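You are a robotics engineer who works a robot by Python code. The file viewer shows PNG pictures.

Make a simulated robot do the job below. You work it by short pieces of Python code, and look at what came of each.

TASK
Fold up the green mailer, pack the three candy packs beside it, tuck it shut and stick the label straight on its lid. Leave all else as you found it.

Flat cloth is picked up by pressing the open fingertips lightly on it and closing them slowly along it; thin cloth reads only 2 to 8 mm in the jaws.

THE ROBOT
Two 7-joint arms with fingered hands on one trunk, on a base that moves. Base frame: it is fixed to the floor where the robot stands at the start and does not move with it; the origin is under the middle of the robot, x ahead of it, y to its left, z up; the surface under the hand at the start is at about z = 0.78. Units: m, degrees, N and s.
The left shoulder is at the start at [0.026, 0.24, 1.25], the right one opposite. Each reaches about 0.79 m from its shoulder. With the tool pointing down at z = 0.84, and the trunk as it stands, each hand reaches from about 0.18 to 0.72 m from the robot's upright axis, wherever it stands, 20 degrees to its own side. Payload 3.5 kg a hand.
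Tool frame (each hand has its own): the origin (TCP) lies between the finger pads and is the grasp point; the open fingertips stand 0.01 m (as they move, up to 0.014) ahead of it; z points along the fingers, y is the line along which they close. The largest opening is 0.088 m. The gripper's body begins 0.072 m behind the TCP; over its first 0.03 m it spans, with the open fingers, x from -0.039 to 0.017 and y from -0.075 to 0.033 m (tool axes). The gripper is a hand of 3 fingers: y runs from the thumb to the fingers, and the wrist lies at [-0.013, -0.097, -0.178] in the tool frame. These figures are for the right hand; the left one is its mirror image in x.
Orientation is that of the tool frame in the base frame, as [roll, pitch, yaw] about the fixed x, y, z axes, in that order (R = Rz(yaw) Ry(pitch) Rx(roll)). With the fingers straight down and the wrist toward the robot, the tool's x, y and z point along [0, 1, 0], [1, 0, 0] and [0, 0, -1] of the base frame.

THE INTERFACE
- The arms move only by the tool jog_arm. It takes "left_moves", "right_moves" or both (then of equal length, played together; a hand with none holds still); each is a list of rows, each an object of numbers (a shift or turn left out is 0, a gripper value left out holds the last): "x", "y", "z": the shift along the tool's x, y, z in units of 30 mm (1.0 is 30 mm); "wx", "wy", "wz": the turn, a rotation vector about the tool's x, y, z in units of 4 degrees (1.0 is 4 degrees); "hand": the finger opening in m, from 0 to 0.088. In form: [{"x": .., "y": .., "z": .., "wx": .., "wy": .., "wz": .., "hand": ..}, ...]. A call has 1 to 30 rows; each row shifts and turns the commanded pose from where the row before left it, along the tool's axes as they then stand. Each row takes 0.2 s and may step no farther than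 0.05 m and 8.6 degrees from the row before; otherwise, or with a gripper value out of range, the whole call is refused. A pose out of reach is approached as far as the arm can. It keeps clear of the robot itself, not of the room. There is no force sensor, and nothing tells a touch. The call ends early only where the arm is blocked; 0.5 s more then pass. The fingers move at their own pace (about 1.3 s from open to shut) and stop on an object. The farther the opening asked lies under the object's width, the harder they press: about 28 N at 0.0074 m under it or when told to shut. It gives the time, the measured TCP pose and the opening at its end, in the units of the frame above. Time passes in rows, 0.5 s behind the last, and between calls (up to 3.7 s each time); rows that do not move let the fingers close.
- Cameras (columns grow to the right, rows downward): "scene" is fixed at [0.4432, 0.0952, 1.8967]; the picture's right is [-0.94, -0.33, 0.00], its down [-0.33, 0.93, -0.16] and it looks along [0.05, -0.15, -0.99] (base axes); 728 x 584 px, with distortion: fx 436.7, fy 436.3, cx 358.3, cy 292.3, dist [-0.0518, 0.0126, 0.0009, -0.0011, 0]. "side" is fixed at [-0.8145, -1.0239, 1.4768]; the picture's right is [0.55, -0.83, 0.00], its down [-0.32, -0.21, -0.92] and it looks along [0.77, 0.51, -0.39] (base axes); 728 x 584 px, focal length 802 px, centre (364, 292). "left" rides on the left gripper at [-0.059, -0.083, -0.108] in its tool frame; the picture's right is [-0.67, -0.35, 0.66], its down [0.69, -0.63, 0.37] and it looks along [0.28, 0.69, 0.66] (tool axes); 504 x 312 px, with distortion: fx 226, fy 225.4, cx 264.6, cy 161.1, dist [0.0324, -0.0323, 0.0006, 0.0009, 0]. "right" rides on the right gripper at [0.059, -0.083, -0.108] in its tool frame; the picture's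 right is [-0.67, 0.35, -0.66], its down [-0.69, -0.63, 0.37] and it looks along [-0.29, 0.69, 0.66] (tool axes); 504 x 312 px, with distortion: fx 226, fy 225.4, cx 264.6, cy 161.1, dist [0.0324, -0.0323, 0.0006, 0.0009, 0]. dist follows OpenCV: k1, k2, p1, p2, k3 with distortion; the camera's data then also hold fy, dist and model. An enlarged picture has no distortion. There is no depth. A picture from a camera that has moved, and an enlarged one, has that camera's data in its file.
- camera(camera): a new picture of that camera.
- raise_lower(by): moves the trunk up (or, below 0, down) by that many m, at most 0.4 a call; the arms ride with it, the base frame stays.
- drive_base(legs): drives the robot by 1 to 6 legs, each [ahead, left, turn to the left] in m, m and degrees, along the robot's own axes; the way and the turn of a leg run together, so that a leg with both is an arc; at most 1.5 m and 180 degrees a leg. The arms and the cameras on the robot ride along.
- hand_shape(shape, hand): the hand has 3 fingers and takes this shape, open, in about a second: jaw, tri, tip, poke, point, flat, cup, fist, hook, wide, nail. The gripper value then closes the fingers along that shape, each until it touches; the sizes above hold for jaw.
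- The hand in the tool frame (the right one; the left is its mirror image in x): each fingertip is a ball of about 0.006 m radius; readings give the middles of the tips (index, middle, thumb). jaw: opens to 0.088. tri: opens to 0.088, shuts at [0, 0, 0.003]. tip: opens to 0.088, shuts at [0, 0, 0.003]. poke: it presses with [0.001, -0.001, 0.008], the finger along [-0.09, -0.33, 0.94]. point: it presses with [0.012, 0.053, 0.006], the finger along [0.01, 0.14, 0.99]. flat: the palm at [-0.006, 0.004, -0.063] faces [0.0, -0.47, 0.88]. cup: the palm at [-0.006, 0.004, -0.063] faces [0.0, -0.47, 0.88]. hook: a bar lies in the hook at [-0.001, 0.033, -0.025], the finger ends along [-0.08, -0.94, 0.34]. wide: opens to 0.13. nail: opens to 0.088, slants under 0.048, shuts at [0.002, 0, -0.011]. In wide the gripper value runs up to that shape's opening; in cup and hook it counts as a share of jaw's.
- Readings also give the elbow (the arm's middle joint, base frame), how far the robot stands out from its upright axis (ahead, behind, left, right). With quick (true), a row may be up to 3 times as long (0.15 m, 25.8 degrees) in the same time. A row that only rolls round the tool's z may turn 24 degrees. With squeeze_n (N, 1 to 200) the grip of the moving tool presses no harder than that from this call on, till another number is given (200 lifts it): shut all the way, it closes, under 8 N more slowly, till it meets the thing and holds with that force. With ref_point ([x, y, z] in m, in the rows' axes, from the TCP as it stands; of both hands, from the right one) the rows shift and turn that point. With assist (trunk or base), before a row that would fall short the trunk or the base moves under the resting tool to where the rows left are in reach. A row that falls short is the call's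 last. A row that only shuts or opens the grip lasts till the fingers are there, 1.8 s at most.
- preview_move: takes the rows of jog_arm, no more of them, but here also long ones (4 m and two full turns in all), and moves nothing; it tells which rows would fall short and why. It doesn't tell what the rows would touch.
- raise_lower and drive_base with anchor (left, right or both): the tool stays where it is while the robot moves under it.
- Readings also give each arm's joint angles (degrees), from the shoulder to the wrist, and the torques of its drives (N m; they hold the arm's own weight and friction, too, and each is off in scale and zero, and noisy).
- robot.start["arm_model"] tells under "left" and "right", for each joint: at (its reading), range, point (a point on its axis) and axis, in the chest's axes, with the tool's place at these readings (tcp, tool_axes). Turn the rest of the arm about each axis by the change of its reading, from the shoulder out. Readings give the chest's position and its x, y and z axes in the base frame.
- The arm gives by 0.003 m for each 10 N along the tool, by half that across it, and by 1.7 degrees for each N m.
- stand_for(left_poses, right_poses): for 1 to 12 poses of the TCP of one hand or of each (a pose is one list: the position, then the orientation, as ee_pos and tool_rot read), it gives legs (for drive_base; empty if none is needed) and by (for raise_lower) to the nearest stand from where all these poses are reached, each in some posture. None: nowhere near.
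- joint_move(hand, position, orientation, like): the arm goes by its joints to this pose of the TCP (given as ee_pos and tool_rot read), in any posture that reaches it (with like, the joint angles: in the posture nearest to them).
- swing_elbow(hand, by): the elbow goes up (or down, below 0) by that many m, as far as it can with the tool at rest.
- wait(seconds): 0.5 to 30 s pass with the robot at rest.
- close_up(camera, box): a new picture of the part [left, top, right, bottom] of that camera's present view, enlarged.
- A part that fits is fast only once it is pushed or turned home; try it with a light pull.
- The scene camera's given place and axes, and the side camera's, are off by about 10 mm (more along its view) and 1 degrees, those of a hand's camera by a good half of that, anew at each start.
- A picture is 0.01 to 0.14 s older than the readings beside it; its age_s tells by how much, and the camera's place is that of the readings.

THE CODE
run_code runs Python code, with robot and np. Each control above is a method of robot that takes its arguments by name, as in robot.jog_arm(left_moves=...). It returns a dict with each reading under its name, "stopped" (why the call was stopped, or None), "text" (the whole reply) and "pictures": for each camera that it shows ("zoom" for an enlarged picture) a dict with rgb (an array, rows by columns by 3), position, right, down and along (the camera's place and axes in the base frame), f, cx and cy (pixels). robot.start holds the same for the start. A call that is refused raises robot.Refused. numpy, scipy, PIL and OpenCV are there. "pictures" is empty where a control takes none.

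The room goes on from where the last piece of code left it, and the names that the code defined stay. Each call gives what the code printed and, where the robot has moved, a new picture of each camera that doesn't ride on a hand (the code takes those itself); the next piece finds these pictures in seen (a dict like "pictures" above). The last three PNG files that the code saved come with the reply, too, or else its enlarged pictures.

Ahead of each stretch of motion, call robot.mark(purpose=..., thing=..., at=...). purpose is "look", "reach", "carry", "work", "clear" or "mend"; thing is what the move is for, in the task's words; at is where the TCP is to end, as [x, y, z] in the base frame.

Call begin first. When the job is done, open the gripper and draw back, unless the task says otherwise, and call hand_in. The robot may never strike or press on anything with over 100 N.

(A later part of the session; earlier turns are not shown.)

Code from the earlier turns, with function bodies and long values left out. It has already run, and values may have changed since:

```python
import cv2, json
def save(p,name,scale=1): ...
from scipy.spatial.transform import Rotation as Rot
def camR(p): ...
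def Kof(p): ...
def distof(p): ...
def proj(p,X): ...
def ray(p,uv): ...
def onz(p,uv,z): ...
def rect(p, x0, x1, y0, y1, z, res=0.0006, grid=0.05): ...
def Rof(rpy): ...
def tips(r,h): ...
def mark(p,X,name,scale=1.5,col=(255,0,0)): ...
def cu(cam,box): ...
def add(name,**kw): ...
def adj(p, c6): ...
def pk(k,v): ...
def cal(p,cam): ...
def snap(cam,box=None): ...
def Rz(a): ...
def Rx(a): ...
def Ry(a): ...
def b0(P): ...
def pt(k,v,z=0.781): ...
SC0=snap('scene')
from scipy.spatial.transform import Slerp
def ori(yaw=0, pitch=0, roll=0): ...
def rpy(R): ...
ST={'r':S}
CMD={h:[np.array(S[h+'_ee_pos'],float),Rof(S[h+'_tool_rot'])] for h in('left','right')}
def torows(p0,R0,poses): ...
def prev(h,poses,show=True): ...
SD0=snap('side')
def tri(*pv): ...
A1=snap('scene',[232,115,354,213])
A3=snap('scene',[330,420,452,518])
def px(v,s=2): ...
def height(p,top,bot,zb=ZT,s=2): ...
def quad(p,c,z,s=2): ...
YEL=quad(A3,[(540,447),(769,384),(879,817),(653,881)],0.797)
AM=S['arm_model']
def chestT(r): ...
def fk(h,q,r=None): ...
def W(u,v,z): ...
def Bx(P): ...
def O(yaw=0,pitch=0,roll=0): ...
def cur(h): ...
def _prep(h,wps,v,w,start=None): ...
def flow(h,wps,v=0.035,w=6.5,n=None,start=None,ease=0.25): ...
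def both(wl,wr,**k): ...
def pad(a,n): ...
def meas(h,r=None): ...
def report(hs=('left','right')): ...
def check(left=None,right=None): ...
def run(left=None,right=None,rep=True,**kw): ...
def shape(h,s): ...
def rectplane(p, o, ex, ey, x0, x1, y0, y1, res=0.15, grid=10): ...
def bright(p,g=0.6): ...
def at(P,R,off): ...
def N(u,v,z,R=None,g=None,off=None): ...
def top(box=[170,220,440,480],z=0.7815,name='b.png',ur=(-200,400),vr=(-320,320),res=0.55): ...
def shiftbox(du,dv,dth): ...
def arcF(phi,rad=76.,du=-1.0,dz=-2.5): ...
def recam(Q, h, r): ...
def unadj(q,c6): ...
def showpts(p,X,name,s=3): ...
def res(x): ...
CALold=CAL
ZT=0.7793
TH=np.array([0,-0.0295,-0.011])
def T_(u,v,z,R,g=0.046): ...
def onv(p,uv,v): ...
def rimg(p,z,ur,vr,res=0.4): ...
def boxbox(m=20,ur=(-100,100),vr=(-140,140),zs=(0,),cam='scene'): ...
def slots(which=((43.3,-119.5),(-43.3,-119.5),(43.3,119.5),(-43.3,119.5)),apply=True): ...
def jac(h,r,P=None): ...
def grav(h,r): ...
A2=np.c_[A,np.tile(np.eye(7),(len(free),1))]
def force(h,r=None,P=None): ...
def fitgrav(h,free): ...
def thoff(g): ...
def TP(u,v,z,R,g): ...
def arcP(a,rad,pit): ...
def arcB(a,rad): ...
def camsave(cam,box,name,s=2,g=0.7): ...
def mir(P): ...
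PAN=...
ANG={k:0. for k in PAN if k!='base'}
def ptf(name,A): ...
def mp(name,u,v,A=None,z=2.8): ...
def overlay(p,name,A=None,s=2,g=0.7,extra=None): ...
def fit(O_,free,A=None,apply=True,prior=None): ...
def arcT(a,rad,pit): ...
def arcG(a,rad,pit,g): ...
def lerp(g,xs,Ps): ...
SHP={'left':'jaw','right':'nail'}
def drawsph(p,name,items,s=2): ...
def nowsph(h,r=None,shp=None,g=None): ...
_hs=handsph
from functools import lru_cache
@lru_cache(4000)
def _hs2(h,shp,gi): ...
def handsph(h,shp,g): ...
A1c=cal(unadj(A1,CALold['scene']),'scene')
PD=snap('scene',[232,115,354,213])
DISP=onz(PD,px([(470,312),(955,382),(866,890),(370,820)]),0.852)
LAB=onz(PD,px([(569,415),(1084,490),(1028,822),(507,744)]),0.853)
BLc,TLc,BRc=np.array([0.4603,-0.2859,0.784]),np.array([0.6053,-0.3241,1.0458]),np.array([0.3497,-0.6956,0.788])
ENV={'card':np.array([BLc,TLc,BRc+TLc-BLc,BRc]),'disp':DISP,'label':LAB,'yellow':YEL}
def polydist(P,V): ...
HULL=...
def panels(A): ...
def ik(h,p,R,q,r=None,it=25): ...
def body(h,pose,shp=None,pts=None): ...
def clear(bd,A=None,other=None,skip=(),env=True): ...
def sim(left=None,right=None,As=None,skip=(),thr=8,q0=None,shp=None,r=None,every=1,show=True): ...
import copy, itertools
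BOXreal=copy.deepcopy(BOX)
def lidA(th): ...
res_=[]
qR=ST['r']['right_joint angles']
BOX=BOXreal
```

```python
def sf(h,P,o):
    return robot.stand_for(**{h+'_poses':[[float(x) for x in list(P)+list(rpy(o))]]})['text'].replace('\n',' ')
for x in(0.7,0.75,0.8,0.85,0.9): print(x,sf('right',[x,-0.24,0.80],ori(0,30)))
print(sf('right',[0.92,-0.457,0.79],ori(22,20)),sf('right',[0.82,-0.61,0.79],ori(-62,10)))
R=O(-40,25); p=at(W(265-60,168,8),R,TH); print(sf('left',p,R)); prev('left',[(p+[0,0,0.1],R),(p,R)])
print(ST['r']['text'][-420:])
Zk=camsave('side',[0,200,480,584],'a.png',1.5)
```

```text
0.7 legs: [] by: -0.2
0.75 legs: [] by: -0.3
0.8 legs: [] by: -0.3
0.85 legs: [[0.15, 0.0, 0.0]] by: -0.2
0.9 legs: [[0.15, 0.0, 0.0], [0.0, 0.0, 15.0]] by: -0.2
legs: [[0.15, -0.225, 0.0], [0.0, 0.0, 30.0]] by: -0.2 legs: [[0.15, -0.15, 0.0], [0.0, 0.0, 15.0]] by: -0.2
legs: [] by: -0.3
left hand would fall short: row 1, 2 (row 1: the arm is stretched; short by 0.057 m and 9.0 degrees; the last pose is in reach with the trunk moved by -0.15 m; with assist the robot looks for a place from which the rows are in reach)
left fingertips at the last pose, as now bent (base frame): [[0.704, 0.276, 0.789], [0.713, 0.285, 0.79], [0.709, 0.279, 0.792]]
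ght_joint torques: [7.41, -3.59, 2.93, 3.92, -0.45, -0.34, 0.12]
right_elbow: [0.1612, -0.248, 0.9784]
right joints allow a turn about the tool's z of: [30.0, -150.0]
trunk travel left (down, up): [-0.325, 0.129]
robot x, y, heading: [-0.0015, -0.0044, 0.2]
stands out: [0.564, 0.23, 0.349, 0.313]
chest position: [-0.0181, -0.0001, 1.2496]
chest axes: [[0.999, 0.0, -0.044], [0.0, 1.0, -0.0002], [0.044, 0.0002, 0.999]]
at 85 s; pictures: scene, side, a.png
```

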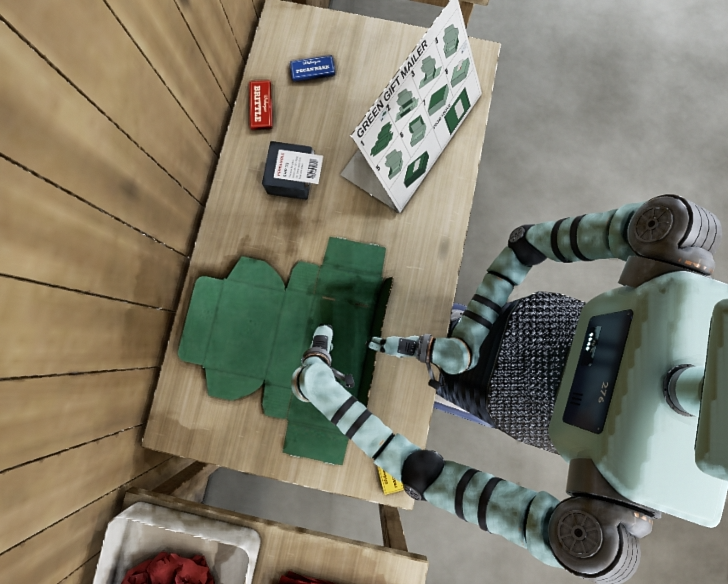

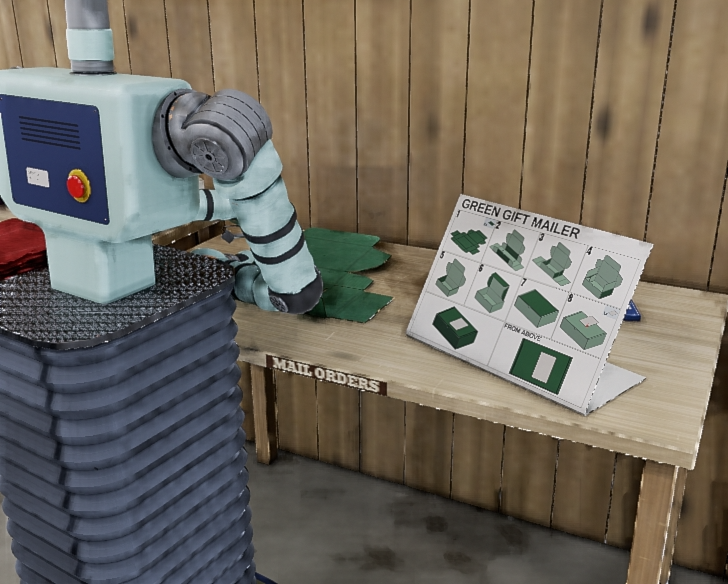

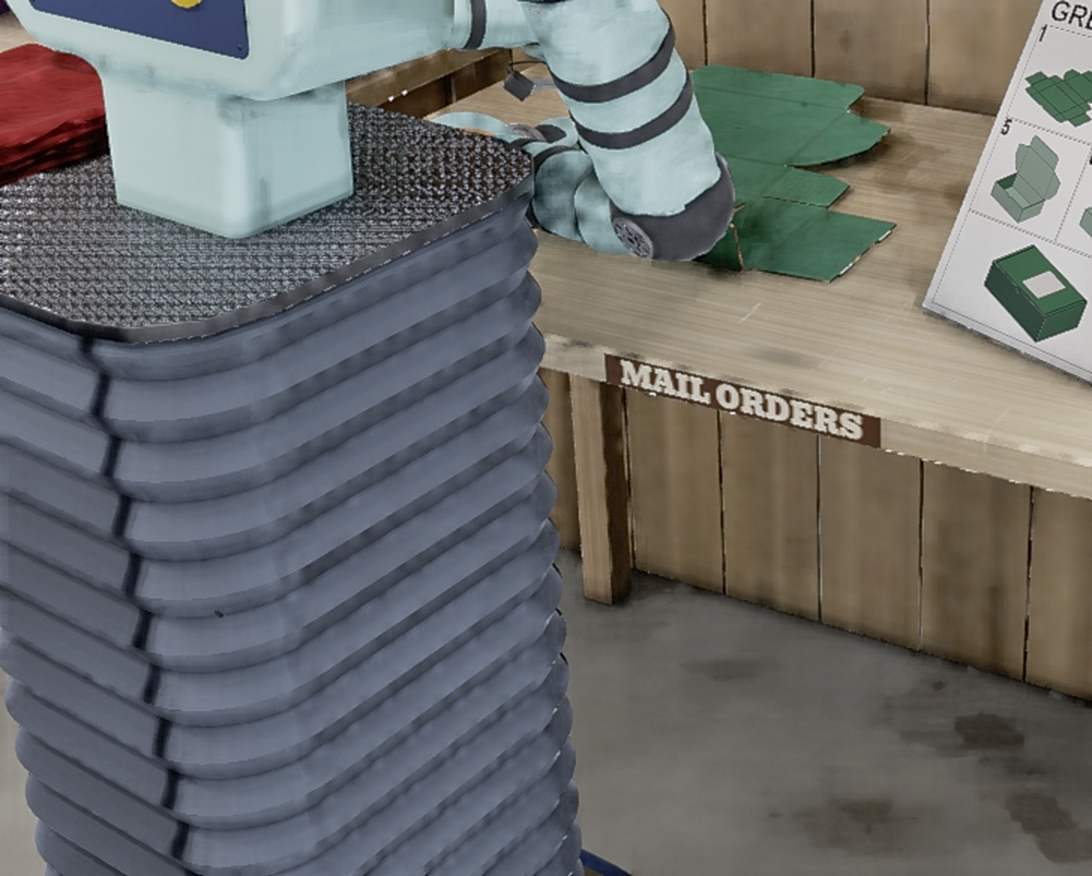

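```python
rect(SC0,-0.1,0.4,-0.3,0.3,0.98,res=0.0007,grid=0.05).save('a.png')
print('top plate corners',onz(SD0,[(228,281),(150,250),(75,342),(0,326)],0.98))
for uv in [(232,290),(238,330),(240,365),(243,400),(252,500)]:
    d=ray(SD0,uv)[0]; o=SD0['position']; t=(0.15-o[0])/d[0]; X=o+t*d; n=np.array([d[1],-d[0]])/np.hypot(d[0],d[1]); print(uv,np.round(X,3),np.round(n,2),round(float(n@o[:2]),3))
print('table edge',onz(SC0,[(415,509),(436,395),(455,290),(470,210),(501,44),(268,2),(142,443)],ZT))
```

```text
top plate corners [[ 0.11721831 -0.13560055  0.98      ]
 [ 0.15545204  0.09369291  0.98      ]
 [-0.17751489 -0.11305441  0.98      ]
 [-0.20303382  0.02490133  0.98      ]]
(232, 290) [ 0.15  -0.112  0.947] [ 0.69 -0.73] 0.185
(238, 330) [ 0.15  -0.12   0.872] [ 0.68 -0.73] 0.19
(240, 365) [ 0.15  -0.119  0.801] [ 0.68 -0.73] 0.19
(243, 400) [ 0.15  -0.121  0.729] [ 0.68 -0.73] 0.191
(252, 500) [ 0.15  -0.127  0.507] [ 0.68 -0.73] 0.195
table edge [[ 0.18773248  0.41488113  0.7793    ]
 [ 0.22364732  0.13554552  0.7793    ]
 [ 0.25780991 -0.13594552  0.7793    ]
 [ 0.28305054 -0.35658128  0.7793    ]
 [ 0.33881106 -0.86770739  0.7793    ]
 [ 1.02558843 -0.78113157  0.7793    ]
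 [ 0.88611706  0.49123902  0.7793    ]]
at 85 s; pictures: a.png
```

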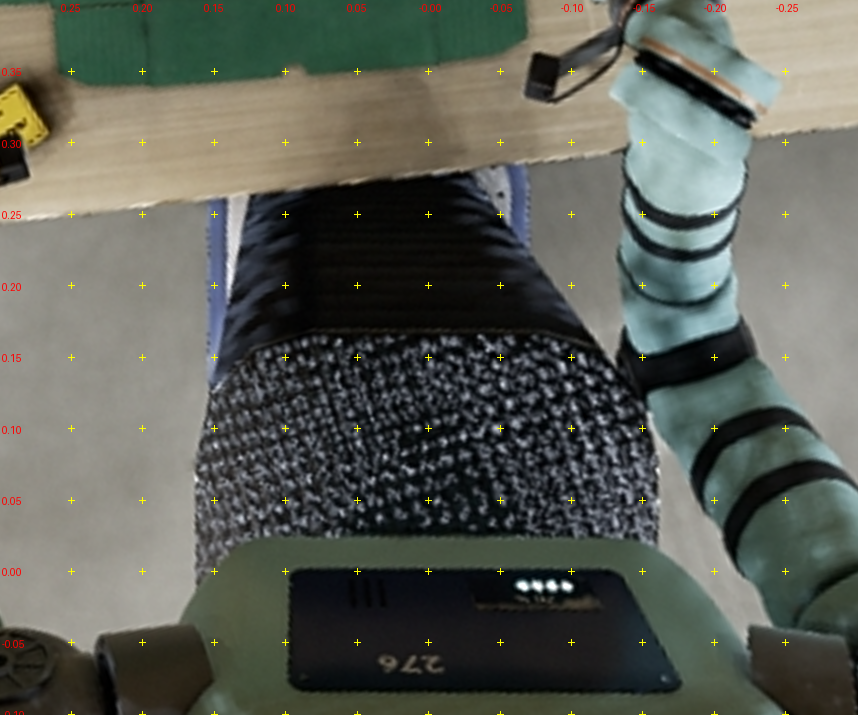

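```python
print(Bx(YEL))
MID=np.array([0,0,-0.011])
def M_(u,v,z,R,g,off=MID): return (at(W(u,v,z),R,off),R,g)
def aboutv(R,deg): return Rot.from_rotvec(-np.radians(deg)*Rz(BOX['th'])[:,1]).as_matrix()@R   # >0: the body leans toward the robot
pl=Bx(CMD['left'][0]); g=0.022
a=flow('left',[(W(pl[0],pl[1],30),O(-80),0.0),(W(40,60,62),aboutv(O(-77,6),4),0.0),(W(95,205,70),aboutv(O(-70,20),15),0.0)],v=0.03)
b=flow('right',[M_(-100,-18,63,O(0,16),g)],v=0.02,n=4)
b+=flow('right',[M_(-177,-16,62,O(0,2),g)],v=0.016,start=b[-1])
b+=flow('right',[M_(-171,-16,70,O(0,2),g),M_(-168,-12,102,O(3,2),g)],v=0.025,start=b[-1])
print(len(a),len(b),check(a,b))
sim(a,None,thr=10,skip=[('l','*','base'),('l','*','table')])
if check(a,b):
    robot.mark(purpose='work',thing='green mailer, drawn nearer',at=list(b[-1][0]))
    r=run(a,b); T=top([170,220,460,480],z=0.7821,ur=(-250,350))
```

```text
[[-150.38511506  243.83242373   17.7       ]
 [-195.22361579  221.6101784    17.7       ]
 [-234.02193219  302.1770851    17.7       ]
 [-190.29107505  324.1051727    17.7       ]]
11 12 True
0  R middle/front:2
1  R middle/front:2
2  R middle/front:2
3  R middle/front:2
4  R middle/front:2
5  R middle/front:2
6  R middle/front:2
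7  R middle/front:2
8  R middle/front:2
9  R middle/front:2
10  R middle/front:2
{'left': [36.0, 31.0, 2.0, 39.0, 116.0, -79.0, -86.0], 'right': [28.0, 8.0, -73.0, 86.0, -23.0, -83.0, 113.0]}
left tcp [ 92.7 202.9  70.8] err [-2.3 -2.1  0.8] [-0.1  0.2 -0.1] open 0.0 tips [[87.6, 204.0, 67.8], [100.9, 205.3, 71.5], [95.1, 202.5, 71.8]]
   q [33.1, 30.7, 1.3, 44.9, 115.2, -78.3, -82.8] tau [12.18, 6.5, 1.83, 4.25, 0.48, 0.21, 0.04] elbow [0.2089, 0.3747, 1.0473]
right tcp [-169.4  -12.6   92.8] err [-1.8 -0.7  1.8] [ 0.1 -0.2 -0.2] open 0.0223 tips [[-152.0, -10.7, 103.9], [-174.0, -19.6, 131.3], [-187.8, -12.1, 103.3]]
   q [20.4, 1.6, -58.3, 105.8, 18.7, -108.7, 87.9] tau [6.46, -5.29, 1.9, 3.88, -0.23, -0.09, 0.11] elbow [0.1303, -0.2144, 0.964]
t 88.1 chest [-0.0146, 0.0021, 1.2506] base [-0.0015, -0.0044, 0.2]
at 88 s; pictures: scene, side, b.png
```

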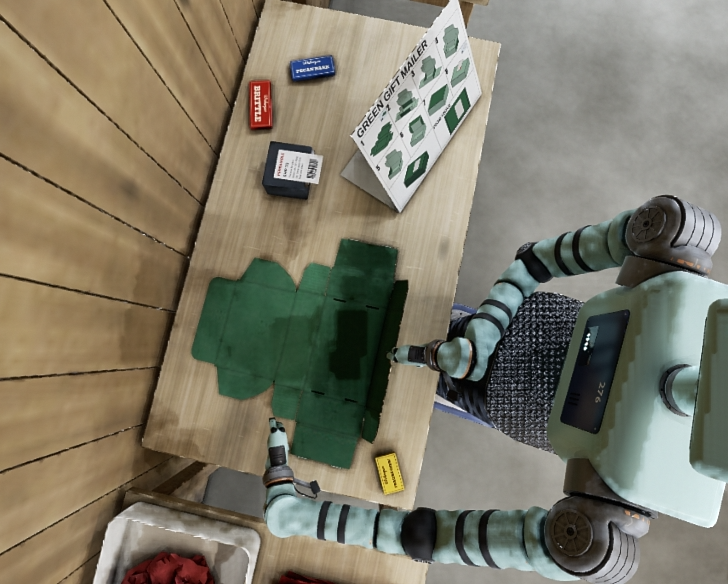

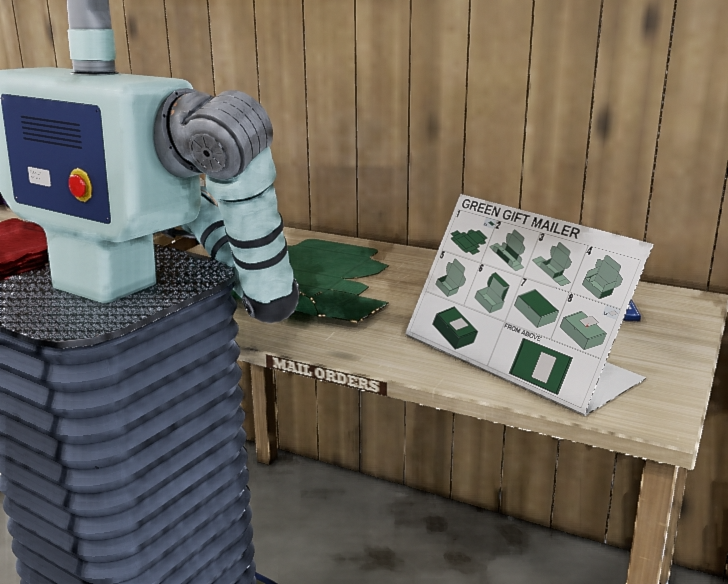

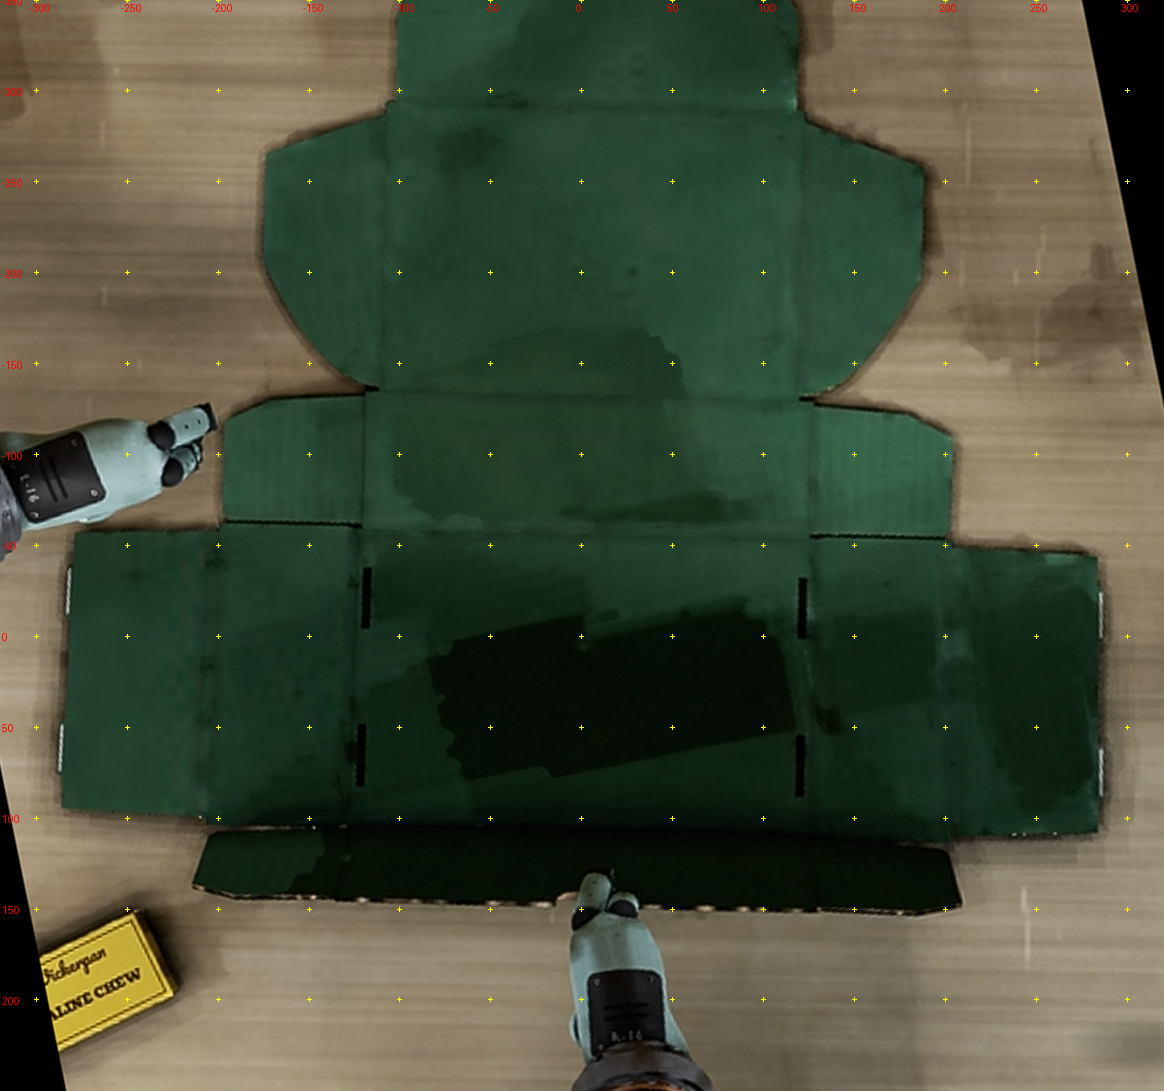

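```python
Zt=camsave('scene',[285,220,455,356],'a.png'); Zl=camsave('scene',[270,360,440,496],'b.png'); Zs=camsave('side',[240,225,400,340],'c.png')
```

```text
at 88 s; pictures: a.png, b.png, c.png
```

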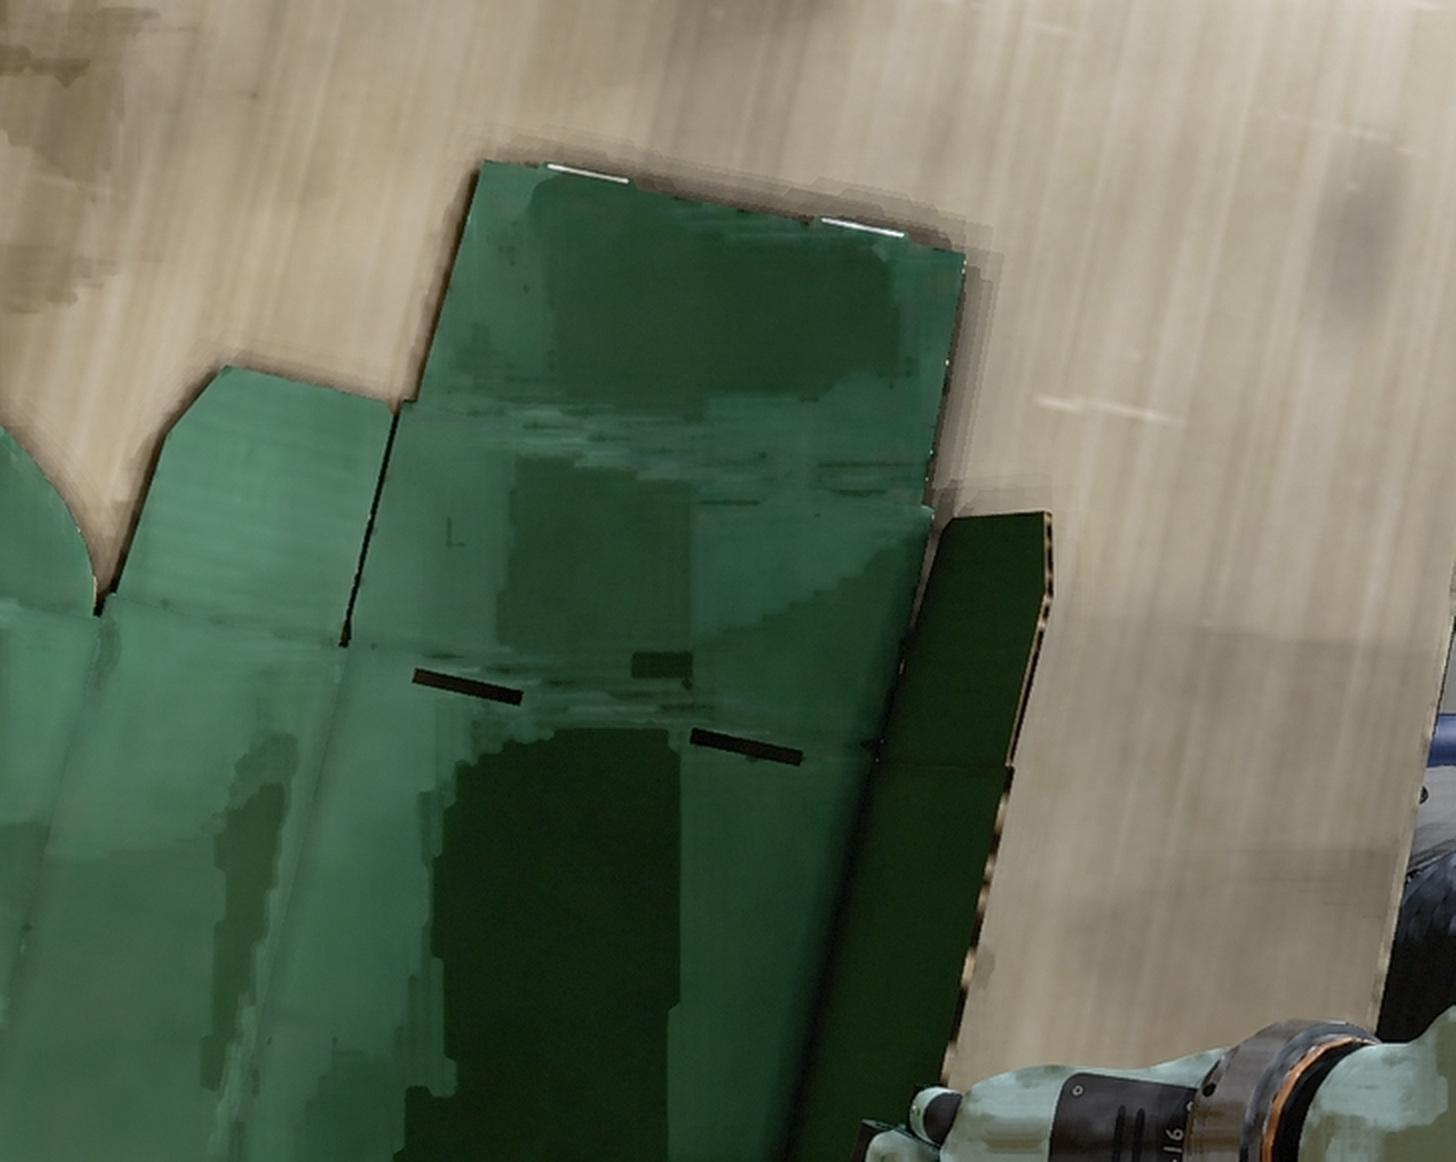

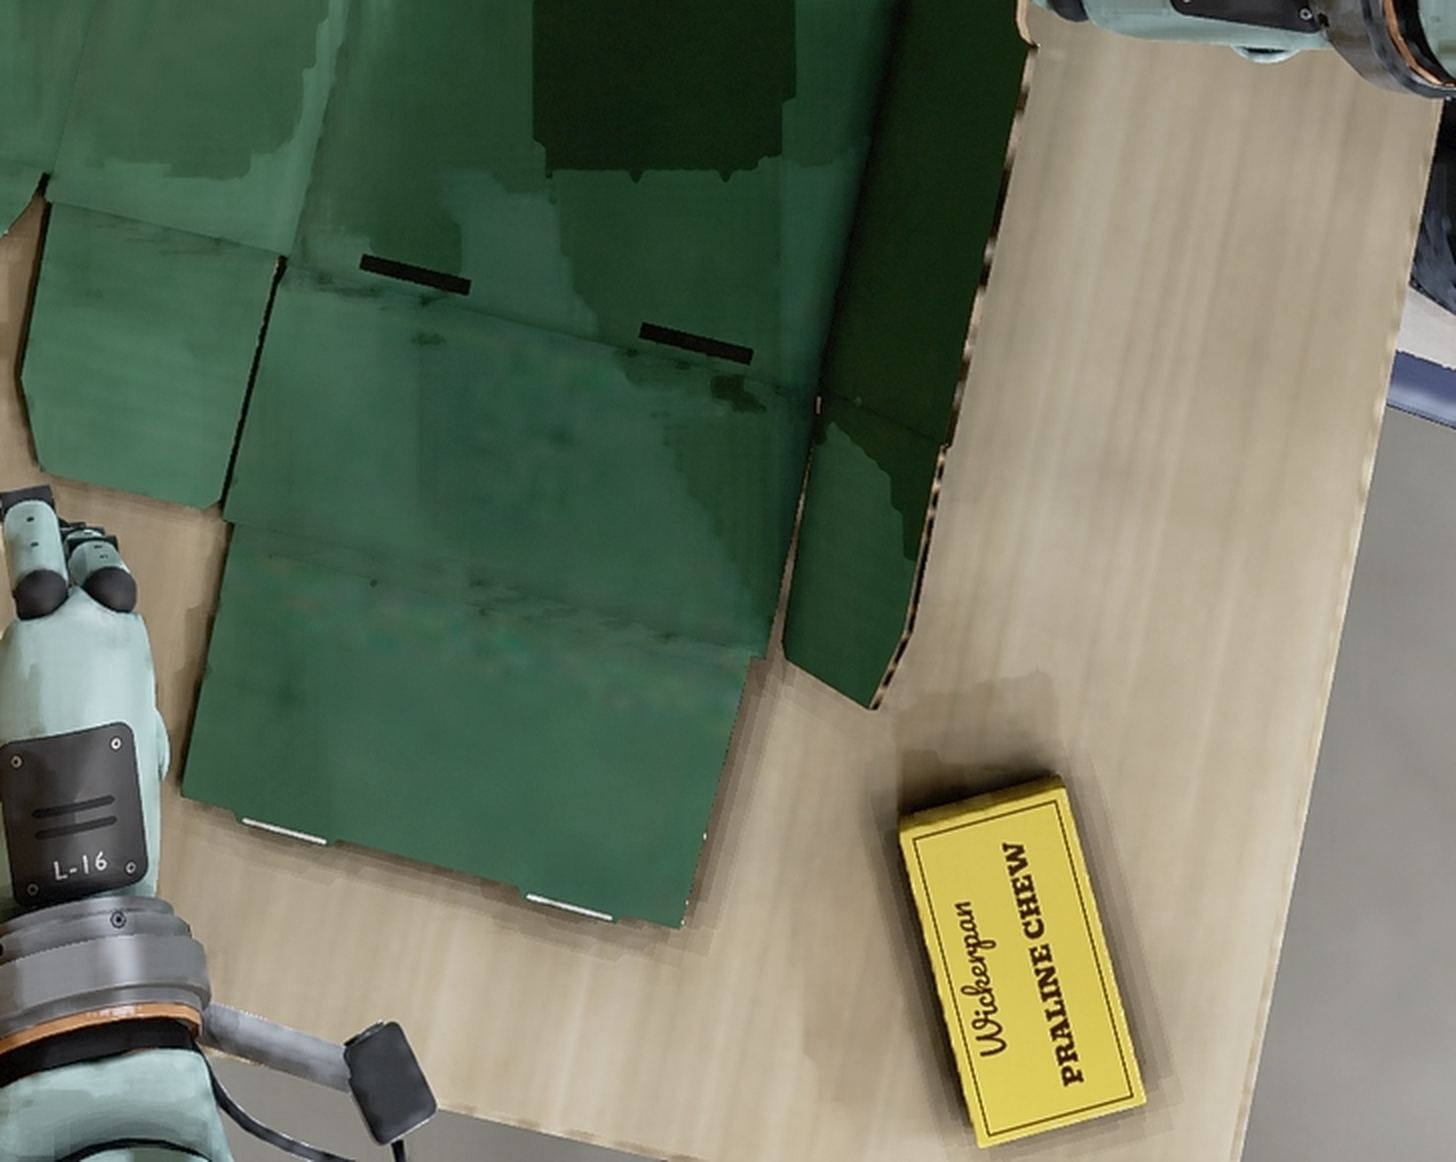

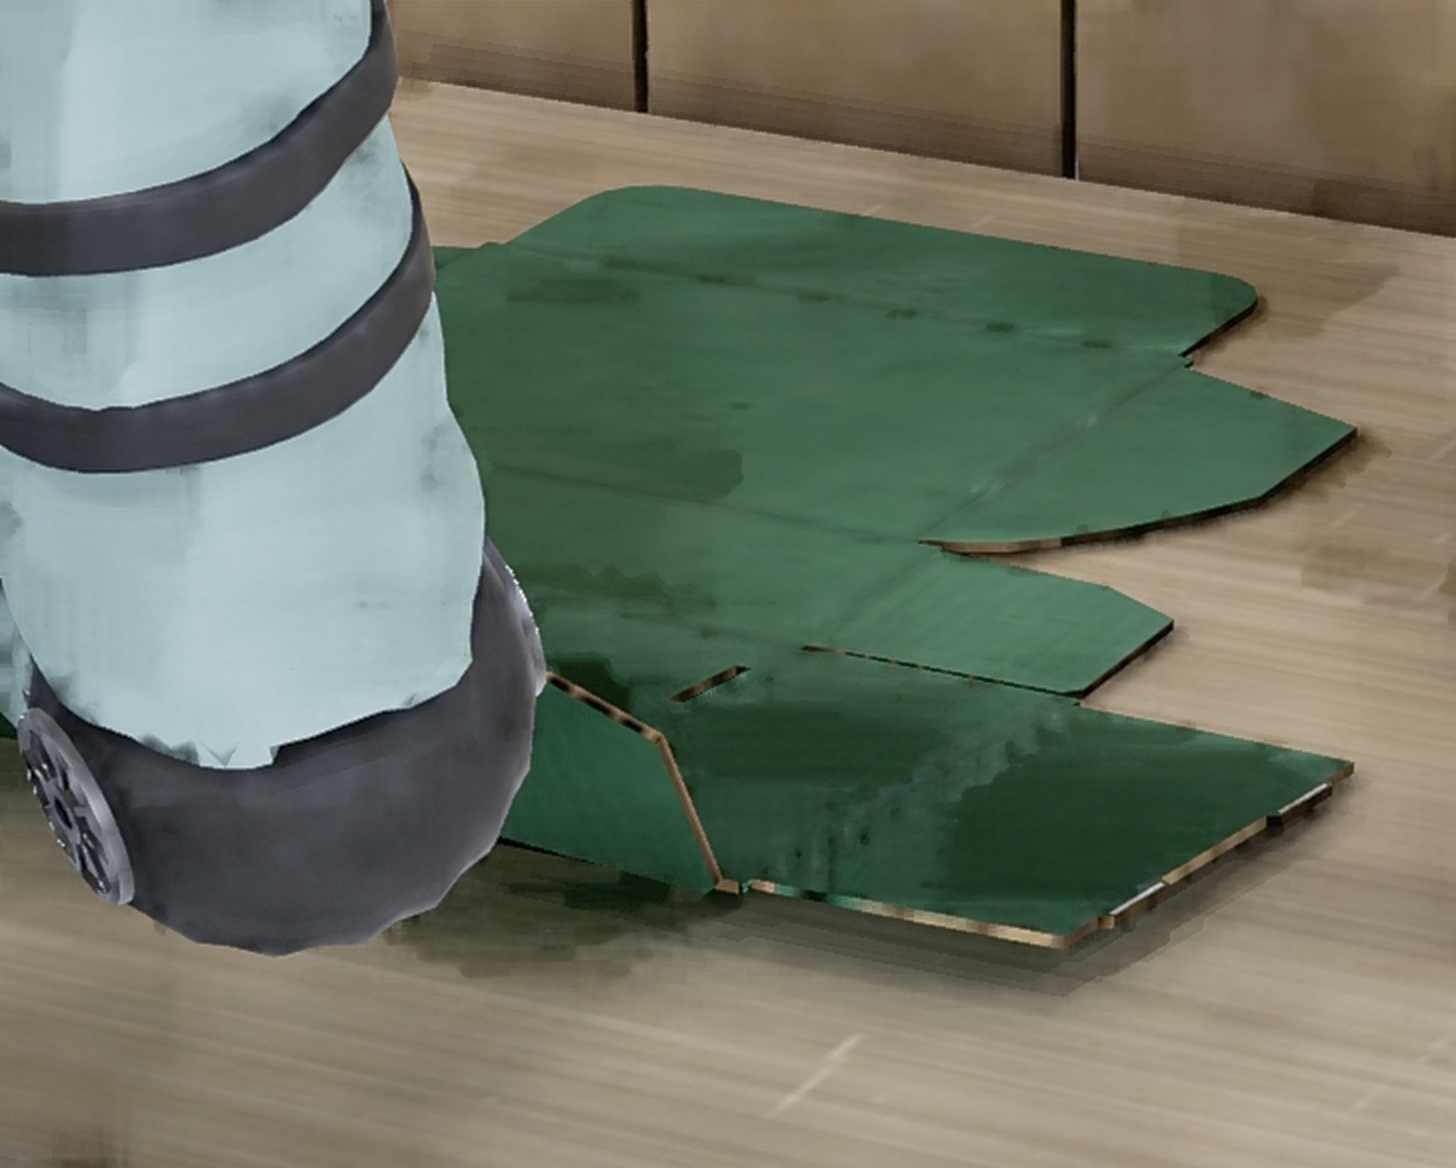

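```python
print(BOX, ANG)
print(PAN)
print(TH,MID,thoff(0.046),thoff(0.03))
```

```text
{'c': array([0.50189127, 0.10513838, 0.7793    ]), 'th': np.float64(7.391596549696605)} {'front': np.float64(72.823326133451), 'back': np.float64(5.599903440802722), 'lid': np.float64(-1.3785562594518057), 'tuck': 0.0, 'efL': -6.6, 'ebL': 0.0, 'outL': 0.0, 'topL': 0.0, 'inL': 0.0, 'flL': 0.0, 'efR': np.float64(-6.558096373868092), 'ebR': 0.0, 'outR': 0.0, 'topR': 0.0, 'inR': 0.0, 'flR': 0.0}
{'base': (None, None, None, [(-81, -127), (81, -127), (81, 127), (-81, 127)]), 'front': ('base', (-81, 0), (0, 1), [(-81, -123.7), (-157, -123.7), (-157, -11), (-147, 0), (-157, 11), (-157, 123.7), (-81, 123.7)]), 'back': ('base', (81, 0), (0, -1), [(81, -123.7), (157.5, -123.7), (157.5, 123.7), (81, 123.7)]), 'lid': ('back', (157.5, 0), (0, -1), [(157.5, -116), (317, -116), (317, 116), (157.5, 116)]), 'tuck': ('lid', (317, 0), (0, -1), [(317, -111), (368, -111), (382, -105), (387.5, -91), (387.5, 91), (382, 105), (368, 111), (317, 111)]), 'efL': ('front', (0, 123.7), (1, 0), [(-85, 123.7), (-85, 196), (-89.5, 200), (-139, 200), (-151.4, 176), (-155, 123.7)]), 'ebL': ('back', (0, 123.7), (1, 0), [(85, 123.7), (85, 196), (89.5, 200), (139, 200), (151.4, 176), (155, 123.7)]), 'outL': ('base', (0, 127), (1, 0), [(-83, 127), (-83, 202.5), (83, 202.5), (83, 127)]), 'topL': ('outL', (0, 202.5), (1, 0), [(-79.3, 202.5), (-79, 210), (79, 210), (79.3, 202.5)]), 'inL': ('topL', (0, 210), (1, 0), [(-79, 210), (-75.6, 280.6), (-59, 280.6), (-57, 284), (-29.5, 284), (-28, 280.6), (28, 280.6), (29.5, 284), (57, 284), (59, 280.6), (75.6, 280.6), (79, 210)]), 'flL': ('lid', (0, 116), (1, 0), [(159, 116), (161, 126), (169.7, 140), (188, 158.5), (206, 169.7), (227, 180.6), (287, 180.2), (311, 116)]), 'efR': ('front',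 (0, -123.7), (-1, 0), [(-85, -123.7), (-85, -196), (-89.5, -200), (-139, -200), (-151.4, -176), (-155, -123.7)]), 'ebR': ('back', (0, -123.7), (-1, 0), [(85, -123.7), (85, -196), (89.5, -200), (139, -200), (151.4, -176), (155, -123.7)]), 'outR': ('base', (0, -127), (-1, 0), [(-83, -127), (-83, -202.5), (83, -202.5), (83, -127)]), 'topR': ('outR', (0, -202.5), (-1, 0), [(-79.3, -202.5), (-79, -210), (79, -210), (79.3, -202.5)]), 'inR': ('topR', (0, -210), (-1, 0), [(-79, -210), (-75.6, -280.6), (-59, -280.6), (-57, -284), (-29.5, -284), (-28, -280.6), (28, -280.6), (29.5, -284), (57, -284), (59, -280.6), (75.6, -280.6), (79, -210)]), 'flR': ('lid', (0, -116), (-1, 0), [(159, -116), (161, -126), (169.7, -140), (188, -158.5), (206, -169.7), (227, -180.6), (287, -180.2), (311, -116)])}
[ 0.     -0.0295 -0.011 ] [ 0.     0.    -0.011] [ 0.     -0.0295 -0.011 ] [ 0.     -0.0215 -0.011 ]
at 88 s; pictures: none, as the robot has not moved
```

```python
obs=[(Zt,2,(414,676),('base',60,-119.5)),(Zt,2,(801,759),('base',-60.3,-119.5)),(Zt,2,(485,160),('inR',75.6,-280.6)),(Zt,2,(965,254),('inR',-75.6,-280.6)),(Zt,2,(1044,512),('efR',-139,-200)),(Zt,2,(1007,767),('front',-157,-123.7)),(Zt,2,(228,366),('ebR',139,-200)),(Zt,2,(99,615),('lid',159,-116)),
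(Zl,2,(362,261),('base',60,119.5)),(Zl,2,(752,357),('base',-60.3,119.5)),(Zl,2,(183,796),('inL',75.6,280.6)),(Zl,2,(682,928),('inL',-75.6,280.6)),(Zl,2,(870,708),('efL',-139,200)),(Zl,2,(942,446),('front',-157,123.7)),
(Zs,2,(1061,936),('inR',-75.6,-280.6)),(Zs,2,(1354,763),('inR',75.6,-280.6)),(Zs,2,(661,736),('efR',-139,-200)),(Zs,2,(1357,428),('flR',287,-180.2))]
A=dict(ANG); A['front']=57
for k in ['du','dv','dth','tv','dz']: A[k]=0
A['du']=-25
B=fit(obs,['du','dv','dth','tv','dz','front','back'],A,apply=False)
print(B)
```

```text
{'du': (-25.7, 0.2), 'dv': (0.1, 0.1), 'dth': (-1.4, 0.0), 'tv': (5.7, 0.3), 'dz': (8.4, 0.4), 'front': (57.5, 0.5), 'back': (6.7, 0.4)} res mm [0.4, 0.3, 0.5, 0.3, 1.7, 1.9, 0.6, 0.7, 0.1, 0.2, 0.4, 0.7, 1.6, 1.1, 0.5, 0.3, 0.4, 0.3]
{'front': np.float64(57.54683230073203), 'back': np.float64(6.67516835965582), 'lid': np.float64(-1.3785562594518057), 'tuck': 0.0, 'efL': -6.6, 'ebL': 0.0, 'outL': 0.0, 'topL': 0.0, 'inL': 0.0, 'flL': 0.0, 'efR': np.float64(-6.558096373868092), 'ebR': 0.0, 'outR': 0.0, 'topR': 0.0, 'inR': 0.0, 'flR': 0.0, 'du': np.float64(-25.703579365414782), 'dv': np.float64(0.11631198135620086), 'dth': np.float64(-1.355693364104085), 'tv': np.float64(5.748426113821146), 'dz': np.float64(8.362279063272695)}
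at 88 s; pictures: none, as the robot has not moved
```

```python
shiftbox(B['du']-0.4,B['dv'],B['dth']); ANG['front']=57.5; ANG['back']=6.7
print(BOX)
An=dict(ANG,tv=5.75,dz=8.36,du=0.4)
p=snap('scene',[130,200,470,490]); overlay(p,'a.png',An,s=1.5)
p2=snap('side',[200,120,620,420]); overlay(p2,'b.png',An,s=1.5)
report()
```

```text
{'c': array([0.47598965, 0.10189549, 0.7793    ]), 'th': np.float64(6.03590318559252)}
left tcp [114.  205.6  70.8] err [-2.3 -2.1  0.8] [-0.1  0.2 -0.1] open 0.0 tips [[108.8, 206.5, 67.8], [122.1, 208.1, 71.5], [116.4, 205.2, 71.8]]
   q [33.1, 30.7, 1.3, 44.9, 115.2, -78.3, -82.8] tau [12.18, 6.5, 1.83, 4.25, 0.48, 0.21, 0.04] elbow [0.2089, 0.3747, 1.0473]
right tcp [-143.   -16.2   92.8] err [-1.8 -0.7  1.8] [ 0.1 -0.2 -0.2] open 0.0223 tips [[-125.6, -13.8, 103.9], [-147.4, -23.3, 131.3], [-161.4, -16.0, 103.3]]
   q [20.4, 1.6, -58.3, 105.8, 18.7, -108.7, 87.9] tau [6.46, -5.29, 1.9, 3.88, -0.23, -0.09, 0.11] elbow [0.1303, -0.2144, 0.964]
t 88.1 chest [-0.0146, 0.0021, 1.2506] base [-0.0015, -0.0044, 0.2]
at 88 s; pictures: a.png, b.png
```

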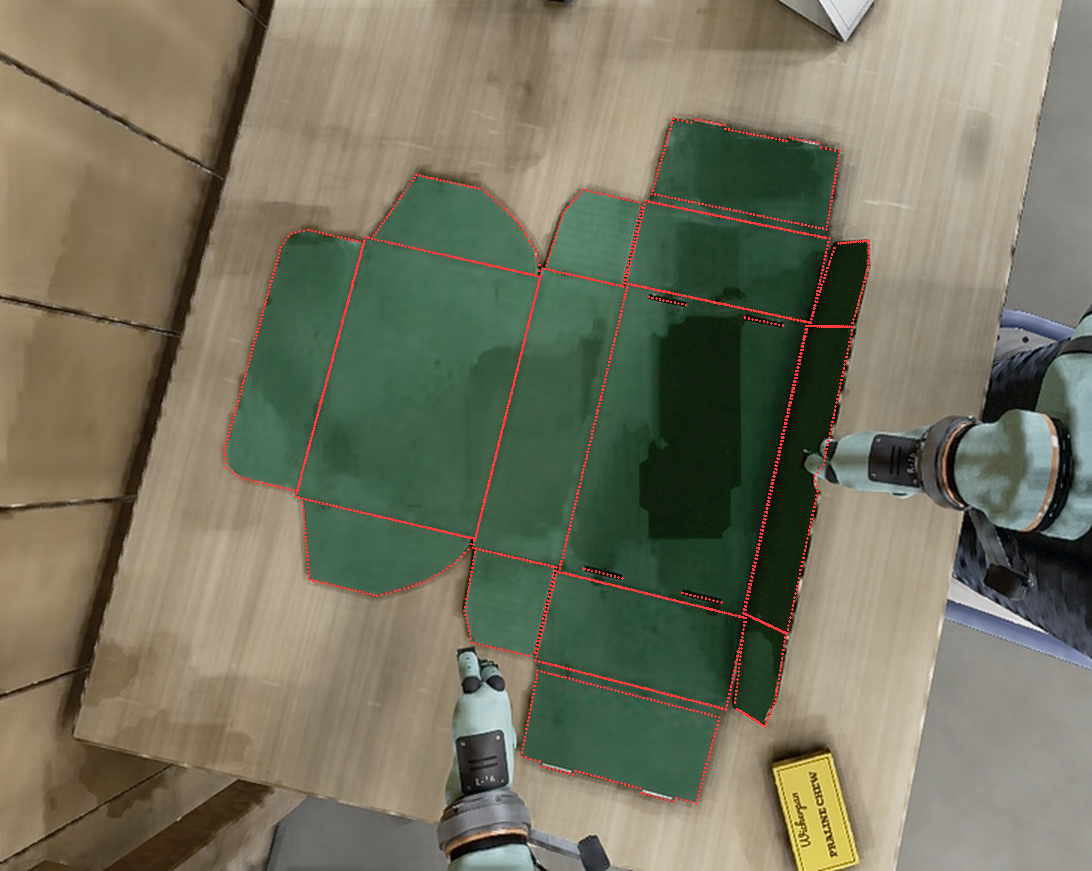

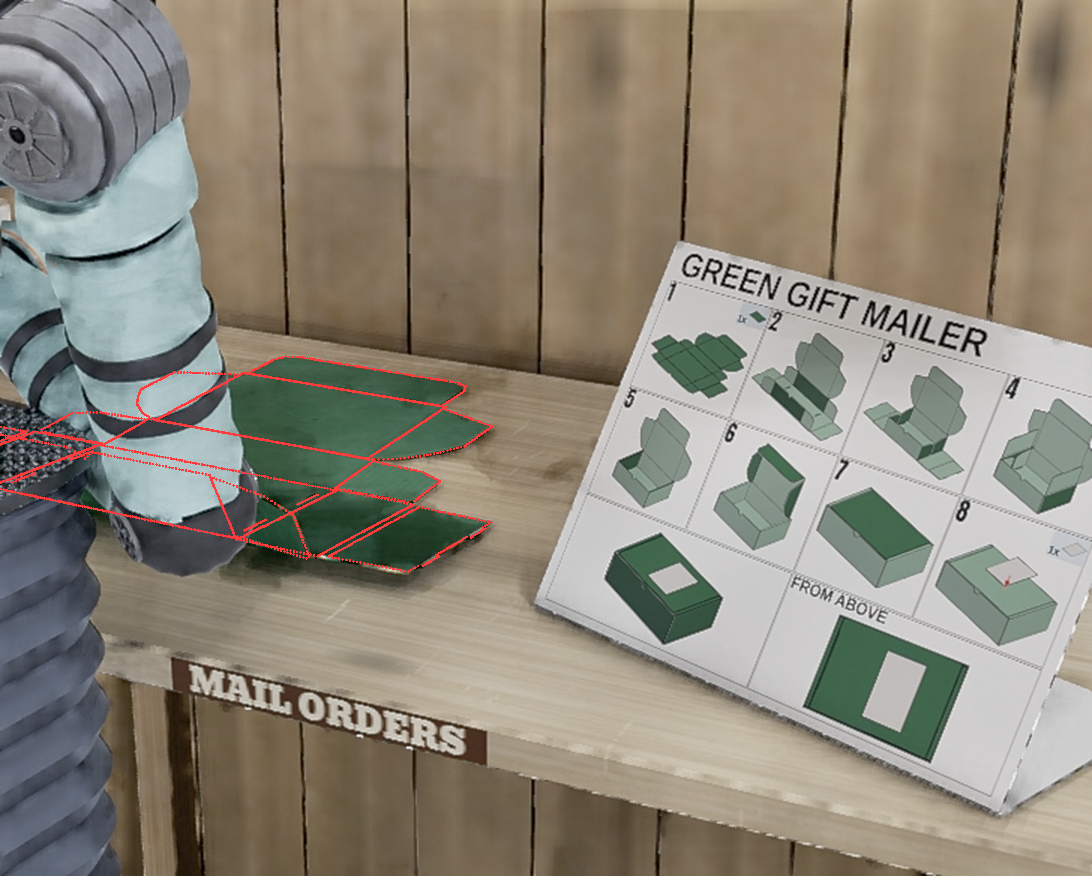

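```python
import copy,itertools
def rz(dz,dx=0):
    r=dict(ST['r']); r['chest position']=list(np.array(ST['r']['chest position'])+[dx,0,dz]); return r
def Aback(a):
    s=np.clip((a-6)/20,0,1); return dict(ANG,back=a,lid=-1.4+11.4*s,flL=10*s)
def sweepL(a,Rrel,uf=235,vf=168,g=0.046):
    A=Aback(a); P=mp('flL',uf,vf,A,z=-6.0); R=aboutv(Rrel,a+A['lid']-5)
    return TP(*P,R,g)
def slerp(R0,R1,t): return Slerp([0,1],Rot.from_matrix([R0,R1]))(np.clip(t,0,1)).as_matrix()
def margin(h,q):
    lo,hi=np.array(AM[h]['range']).T; return np.minimum(q-lo,hi-q).min()
qL0=np.array(ST['r']['left_joint angles'],float); qR0=np.array(ST['r']['right_joint angles'],float)
sh=lambda h,r: fk(h,qL0 if h=='left' else qR0,r)[2][1]
for dz in(-0.1,-0.15,-0.2,-0.25):
    r=rz(dz)
    for yaw,pitch,lean in[(-70,25,20),(-60,25,20),(-80,25,20),(-70,25,10),(-60,25,10),(-50,25,10),(-70,20,30)]:
        R=aboutv(O(yaw,pitch),lean); ps=TP(235,168,6.5,R,0.046)
        q,e,pts=ik('left',ps[0],ps[1],qL0,r,it=60)
        bd=body('left',ps,'nail',pts); c=clear(bd,Aback(6),None,[('ttip','*'),('thumb','flL')])[:3]
        print(dz,(yaw,pitch,lean),'err %.0f'%(e*1000),'sw %.3f'%np.linalg.norm(pts[5]-pts[1]),np.round(q),c)
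```

```text
-0.1 (-70, 25, 20) err 63 sw 0.585 [  59.   23.    6.    9.  116.  -75. -104.] [(-0.5, 'thumb', 'table'), (9.4, 'itip', 'flL'), (9.7, 'itip', 'lid')]
-0.1 (-60, 25, 20) err 51 sw 0.585 [  59.   22.   10.    9.  115.  -67. -106.] [(-1.5, 'thumb', 'table'), (11.6, 'itip', 'flL'), (12.8, 'itip', 'lid')]
-0.1 (-80, 25, 20) err 67 sw 0.584 [  60.   25.   -4.   11.  120.  -78. -104.] [(0.6, 'thumb', 'table'), (7.1, 'itip', 'flL'), (7.1, 'itip', 'lid')]
-0.1 (-70, 25, 10) err 69 sw 0.584 [ 60.  24.  -2.  10. 117. -74. -92.] [(0.8, 'thumb', 'table'), (7.1, 'itip', 'flL'), (7.4, 'itip', 'lid')]
-0.1 (-60, 25, 10) err 44 sw 0.590 [  67.   24.   10.    3.  110.  -64. -103.] [(0.2, 'thumb', 'table'), (7.8, 'itip', 'flL'), (9.4, 'itip', 'lid')]
-0.1 (-50, 25, 10) err 40 sw 0.590 [ 51.  23.  -0.  27. 109. -53. -83.] [(-0.2, 'thumb', 'table'), (8.5, 'itip', 'flL'), (12.6, 'itip', 'lid')]
-0.1 (-70, 20, 30) err 52 sw 0.587 [  60.   22.   11.    6.  112.  -71. -116.] [(-0.3, 'thumb', 'table'), (7.0, 'itip', 'flL'), (7.1, 'itip', 'lid')]
-0.15 (-70, 25, 20) err 37 sw 0.590 [ 54.  26.  -1.  27. 115. -73. -90.] [(-0.5, 'thumb', 'table'), (9.4, 'itip', 'flL'), (9.7, 'itip', 'lid')]
-0.15 (-60, 25, 20) err 30 sw 0.586 [  63.   25.   10.    7.  113.  -69. -101.] [(-1.5, 'thumb', 'table'), (11.6, 'itip', 'flL'), (12.8, 'itip', 'lid')]
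-0.15 (-80, 25, 20) err 60 sw 0.585 [ 65.  26.   6.   8. 113. -87. -97.] [(0.6, 'thumb', 'table'), (7.1, 'itip', 'flL'), (7.1, 'itip', 'lid')]
-0.15 (-70, 25, 10) err 44 sw 0.590 [ 72.  27.   4.   3. 111. -76. -96.] [(0.8, 'thumb', 'table'), (7.1, 'itip', 'flL'), (7.4, 'itip', 'lid')]
-0.15 (-60, 25, 10) err 40 sw 0.585 [ 64.  25.   2.   9. 113. -70. -87.] [(0.2, 'thumb', 'table'), (7.8, 'itip', 'flL'), (9.4, 'itip', 'lid')]
-0.15 (-50, 25, 10) err 21 sw 0.590 [ 56.  25.   1.  25. 107. -58. -77.] [(-0.2, 'thumb', 'table'), (8.5, 'itip', 'flL'), (12.6, 'itip', 'lid')]
-0.15 (-70, 20, 30) err 28 sw 0.586 [  64.   25.   10.    7.  111.  -73. -111.] [(-0.3, 'thumb', 'table'), (7.0, 'itip', 'flL'), (7.1, 'itip', 'lid')]
-0.2 (-70, 25, 20) err 29 sw 0.586 [ 68.  28.   6.   7. 113. -81. -94.] [(-0.5, 'thumb', 'table'), (9.4, 'itip', 'flL'), (9.7, 'itip', 'lid')]
-0.2 (-60, 25, 20) err 6 sw 0.589 [ 67.  28.   7.   7. 114. -70. -96.] [(-1.5, 'thumb', 'table'), (11.6, 'itip', 'flL'), (12.8, 'itip', 'lid')]
-0.2 (-80, 25, 20) err 41 sw 0.584 [ 68.  29.  -1.  10. 118. -88. -92.] [(0.6, 'thumb', 'table'), (7.1, 'itip', 'flL'), (7.1, 'itip', 'lid')]
-0.2 (-70, 25, 10) err 41 sw 0.585 [ 68.  28.  -2.   9. 116. -82. -81.] [(0.8, 'thumb', 'table'), (7.1, 'itip', 'flL'), (7.4, 'itip', 'lid')]
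-0.2 (-60, 25, 10) err 25 sw 0.587 [ 69.  28.   3.   6. 110. -73. -82.] [(0.2, 'thumb', 'table'), (7.8, 'itip', 'flL'), (9.4, 'itip', 'lid')]
-0.2 (-50, 25, 10) err 0 sw 0.589 [ 64.  28.   0.  17. 108. -62. -76.] [(-0.2, 'thumb', 'table'), (8.5, 'itip', 'flL'), (12.6, 'itip', 'lid')]
-0.2 (-70, 20, 30) err 5 sw 0.589 [  68.   28.    6.    7.  112.  -74. -106.] [(-0.3, 'thumb', 'table'), (7.0, 'itip', 'flL'), (7.1, 'itip', 'lid')]
-0.25 (-70, 25, 20) err 16 sw 0.586 [ 72.  30.   5.   7. 113. -83. -88.] [(-0.5, 'thumb', 'table'), (9.4, 'itip', 'flL'), (9.7, 'itip', 'lid')]
-0.25 (-60, 25, 20) err 0 sw 0.583 [ 61.  30.   1.  28. 112. -71. -77.] [(-1.5, 'thumb', 'table'), (11.6, 'itip', 'flL'), (12.8, 'itip', 'lid')]
-0.25 (-80, 25, 20) err 34 sw 0.585 [ 72.  30.   2.   9. 115. -93. -86.] [(0.6, 'thumb', 'table'), (7.1, 'itip', 'flL'), (7.1, 'itip', 'lid')]
-0.25 (-70, 25, 10) err 30 sw 0.589 [ 66.  30.   3.  24. 109. -87. -66.] [(0.8, 'thumb', 'table'), (7.1, 'itip', 'flL'), (7.4, 'itip', 'lid')]
-0.25 (-60, 25, 10) err 6 sw 0.589 [ 67.  30.  -2.  20. 110. -75. -69.] [(0.2, 'thumb', 'table'), (7.8, 'itip', 'flL'), (9.4, 'itip', 'lid')]
-0.25 (-50, 25, 10) err 0 sw 0.578 [ 59.  31.  -4.  35. 104. -63. -58.] [(-0.2, 'thumb', 'table'), (8.5, 'itip', 'flL'), (12.6, 'itip', 'lid')]
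-0.25 (-70, 20, 30) err 0 sw 0.583 [ 61.  30.   0.  29. 112. -75. -87.] [(-0.3, 'thumb', 'table'), (7.0, 'itip', 'flL'), (7.1, 'itip', 'lid')]
at 88 s; pictures: none, as the robot has not moved
```

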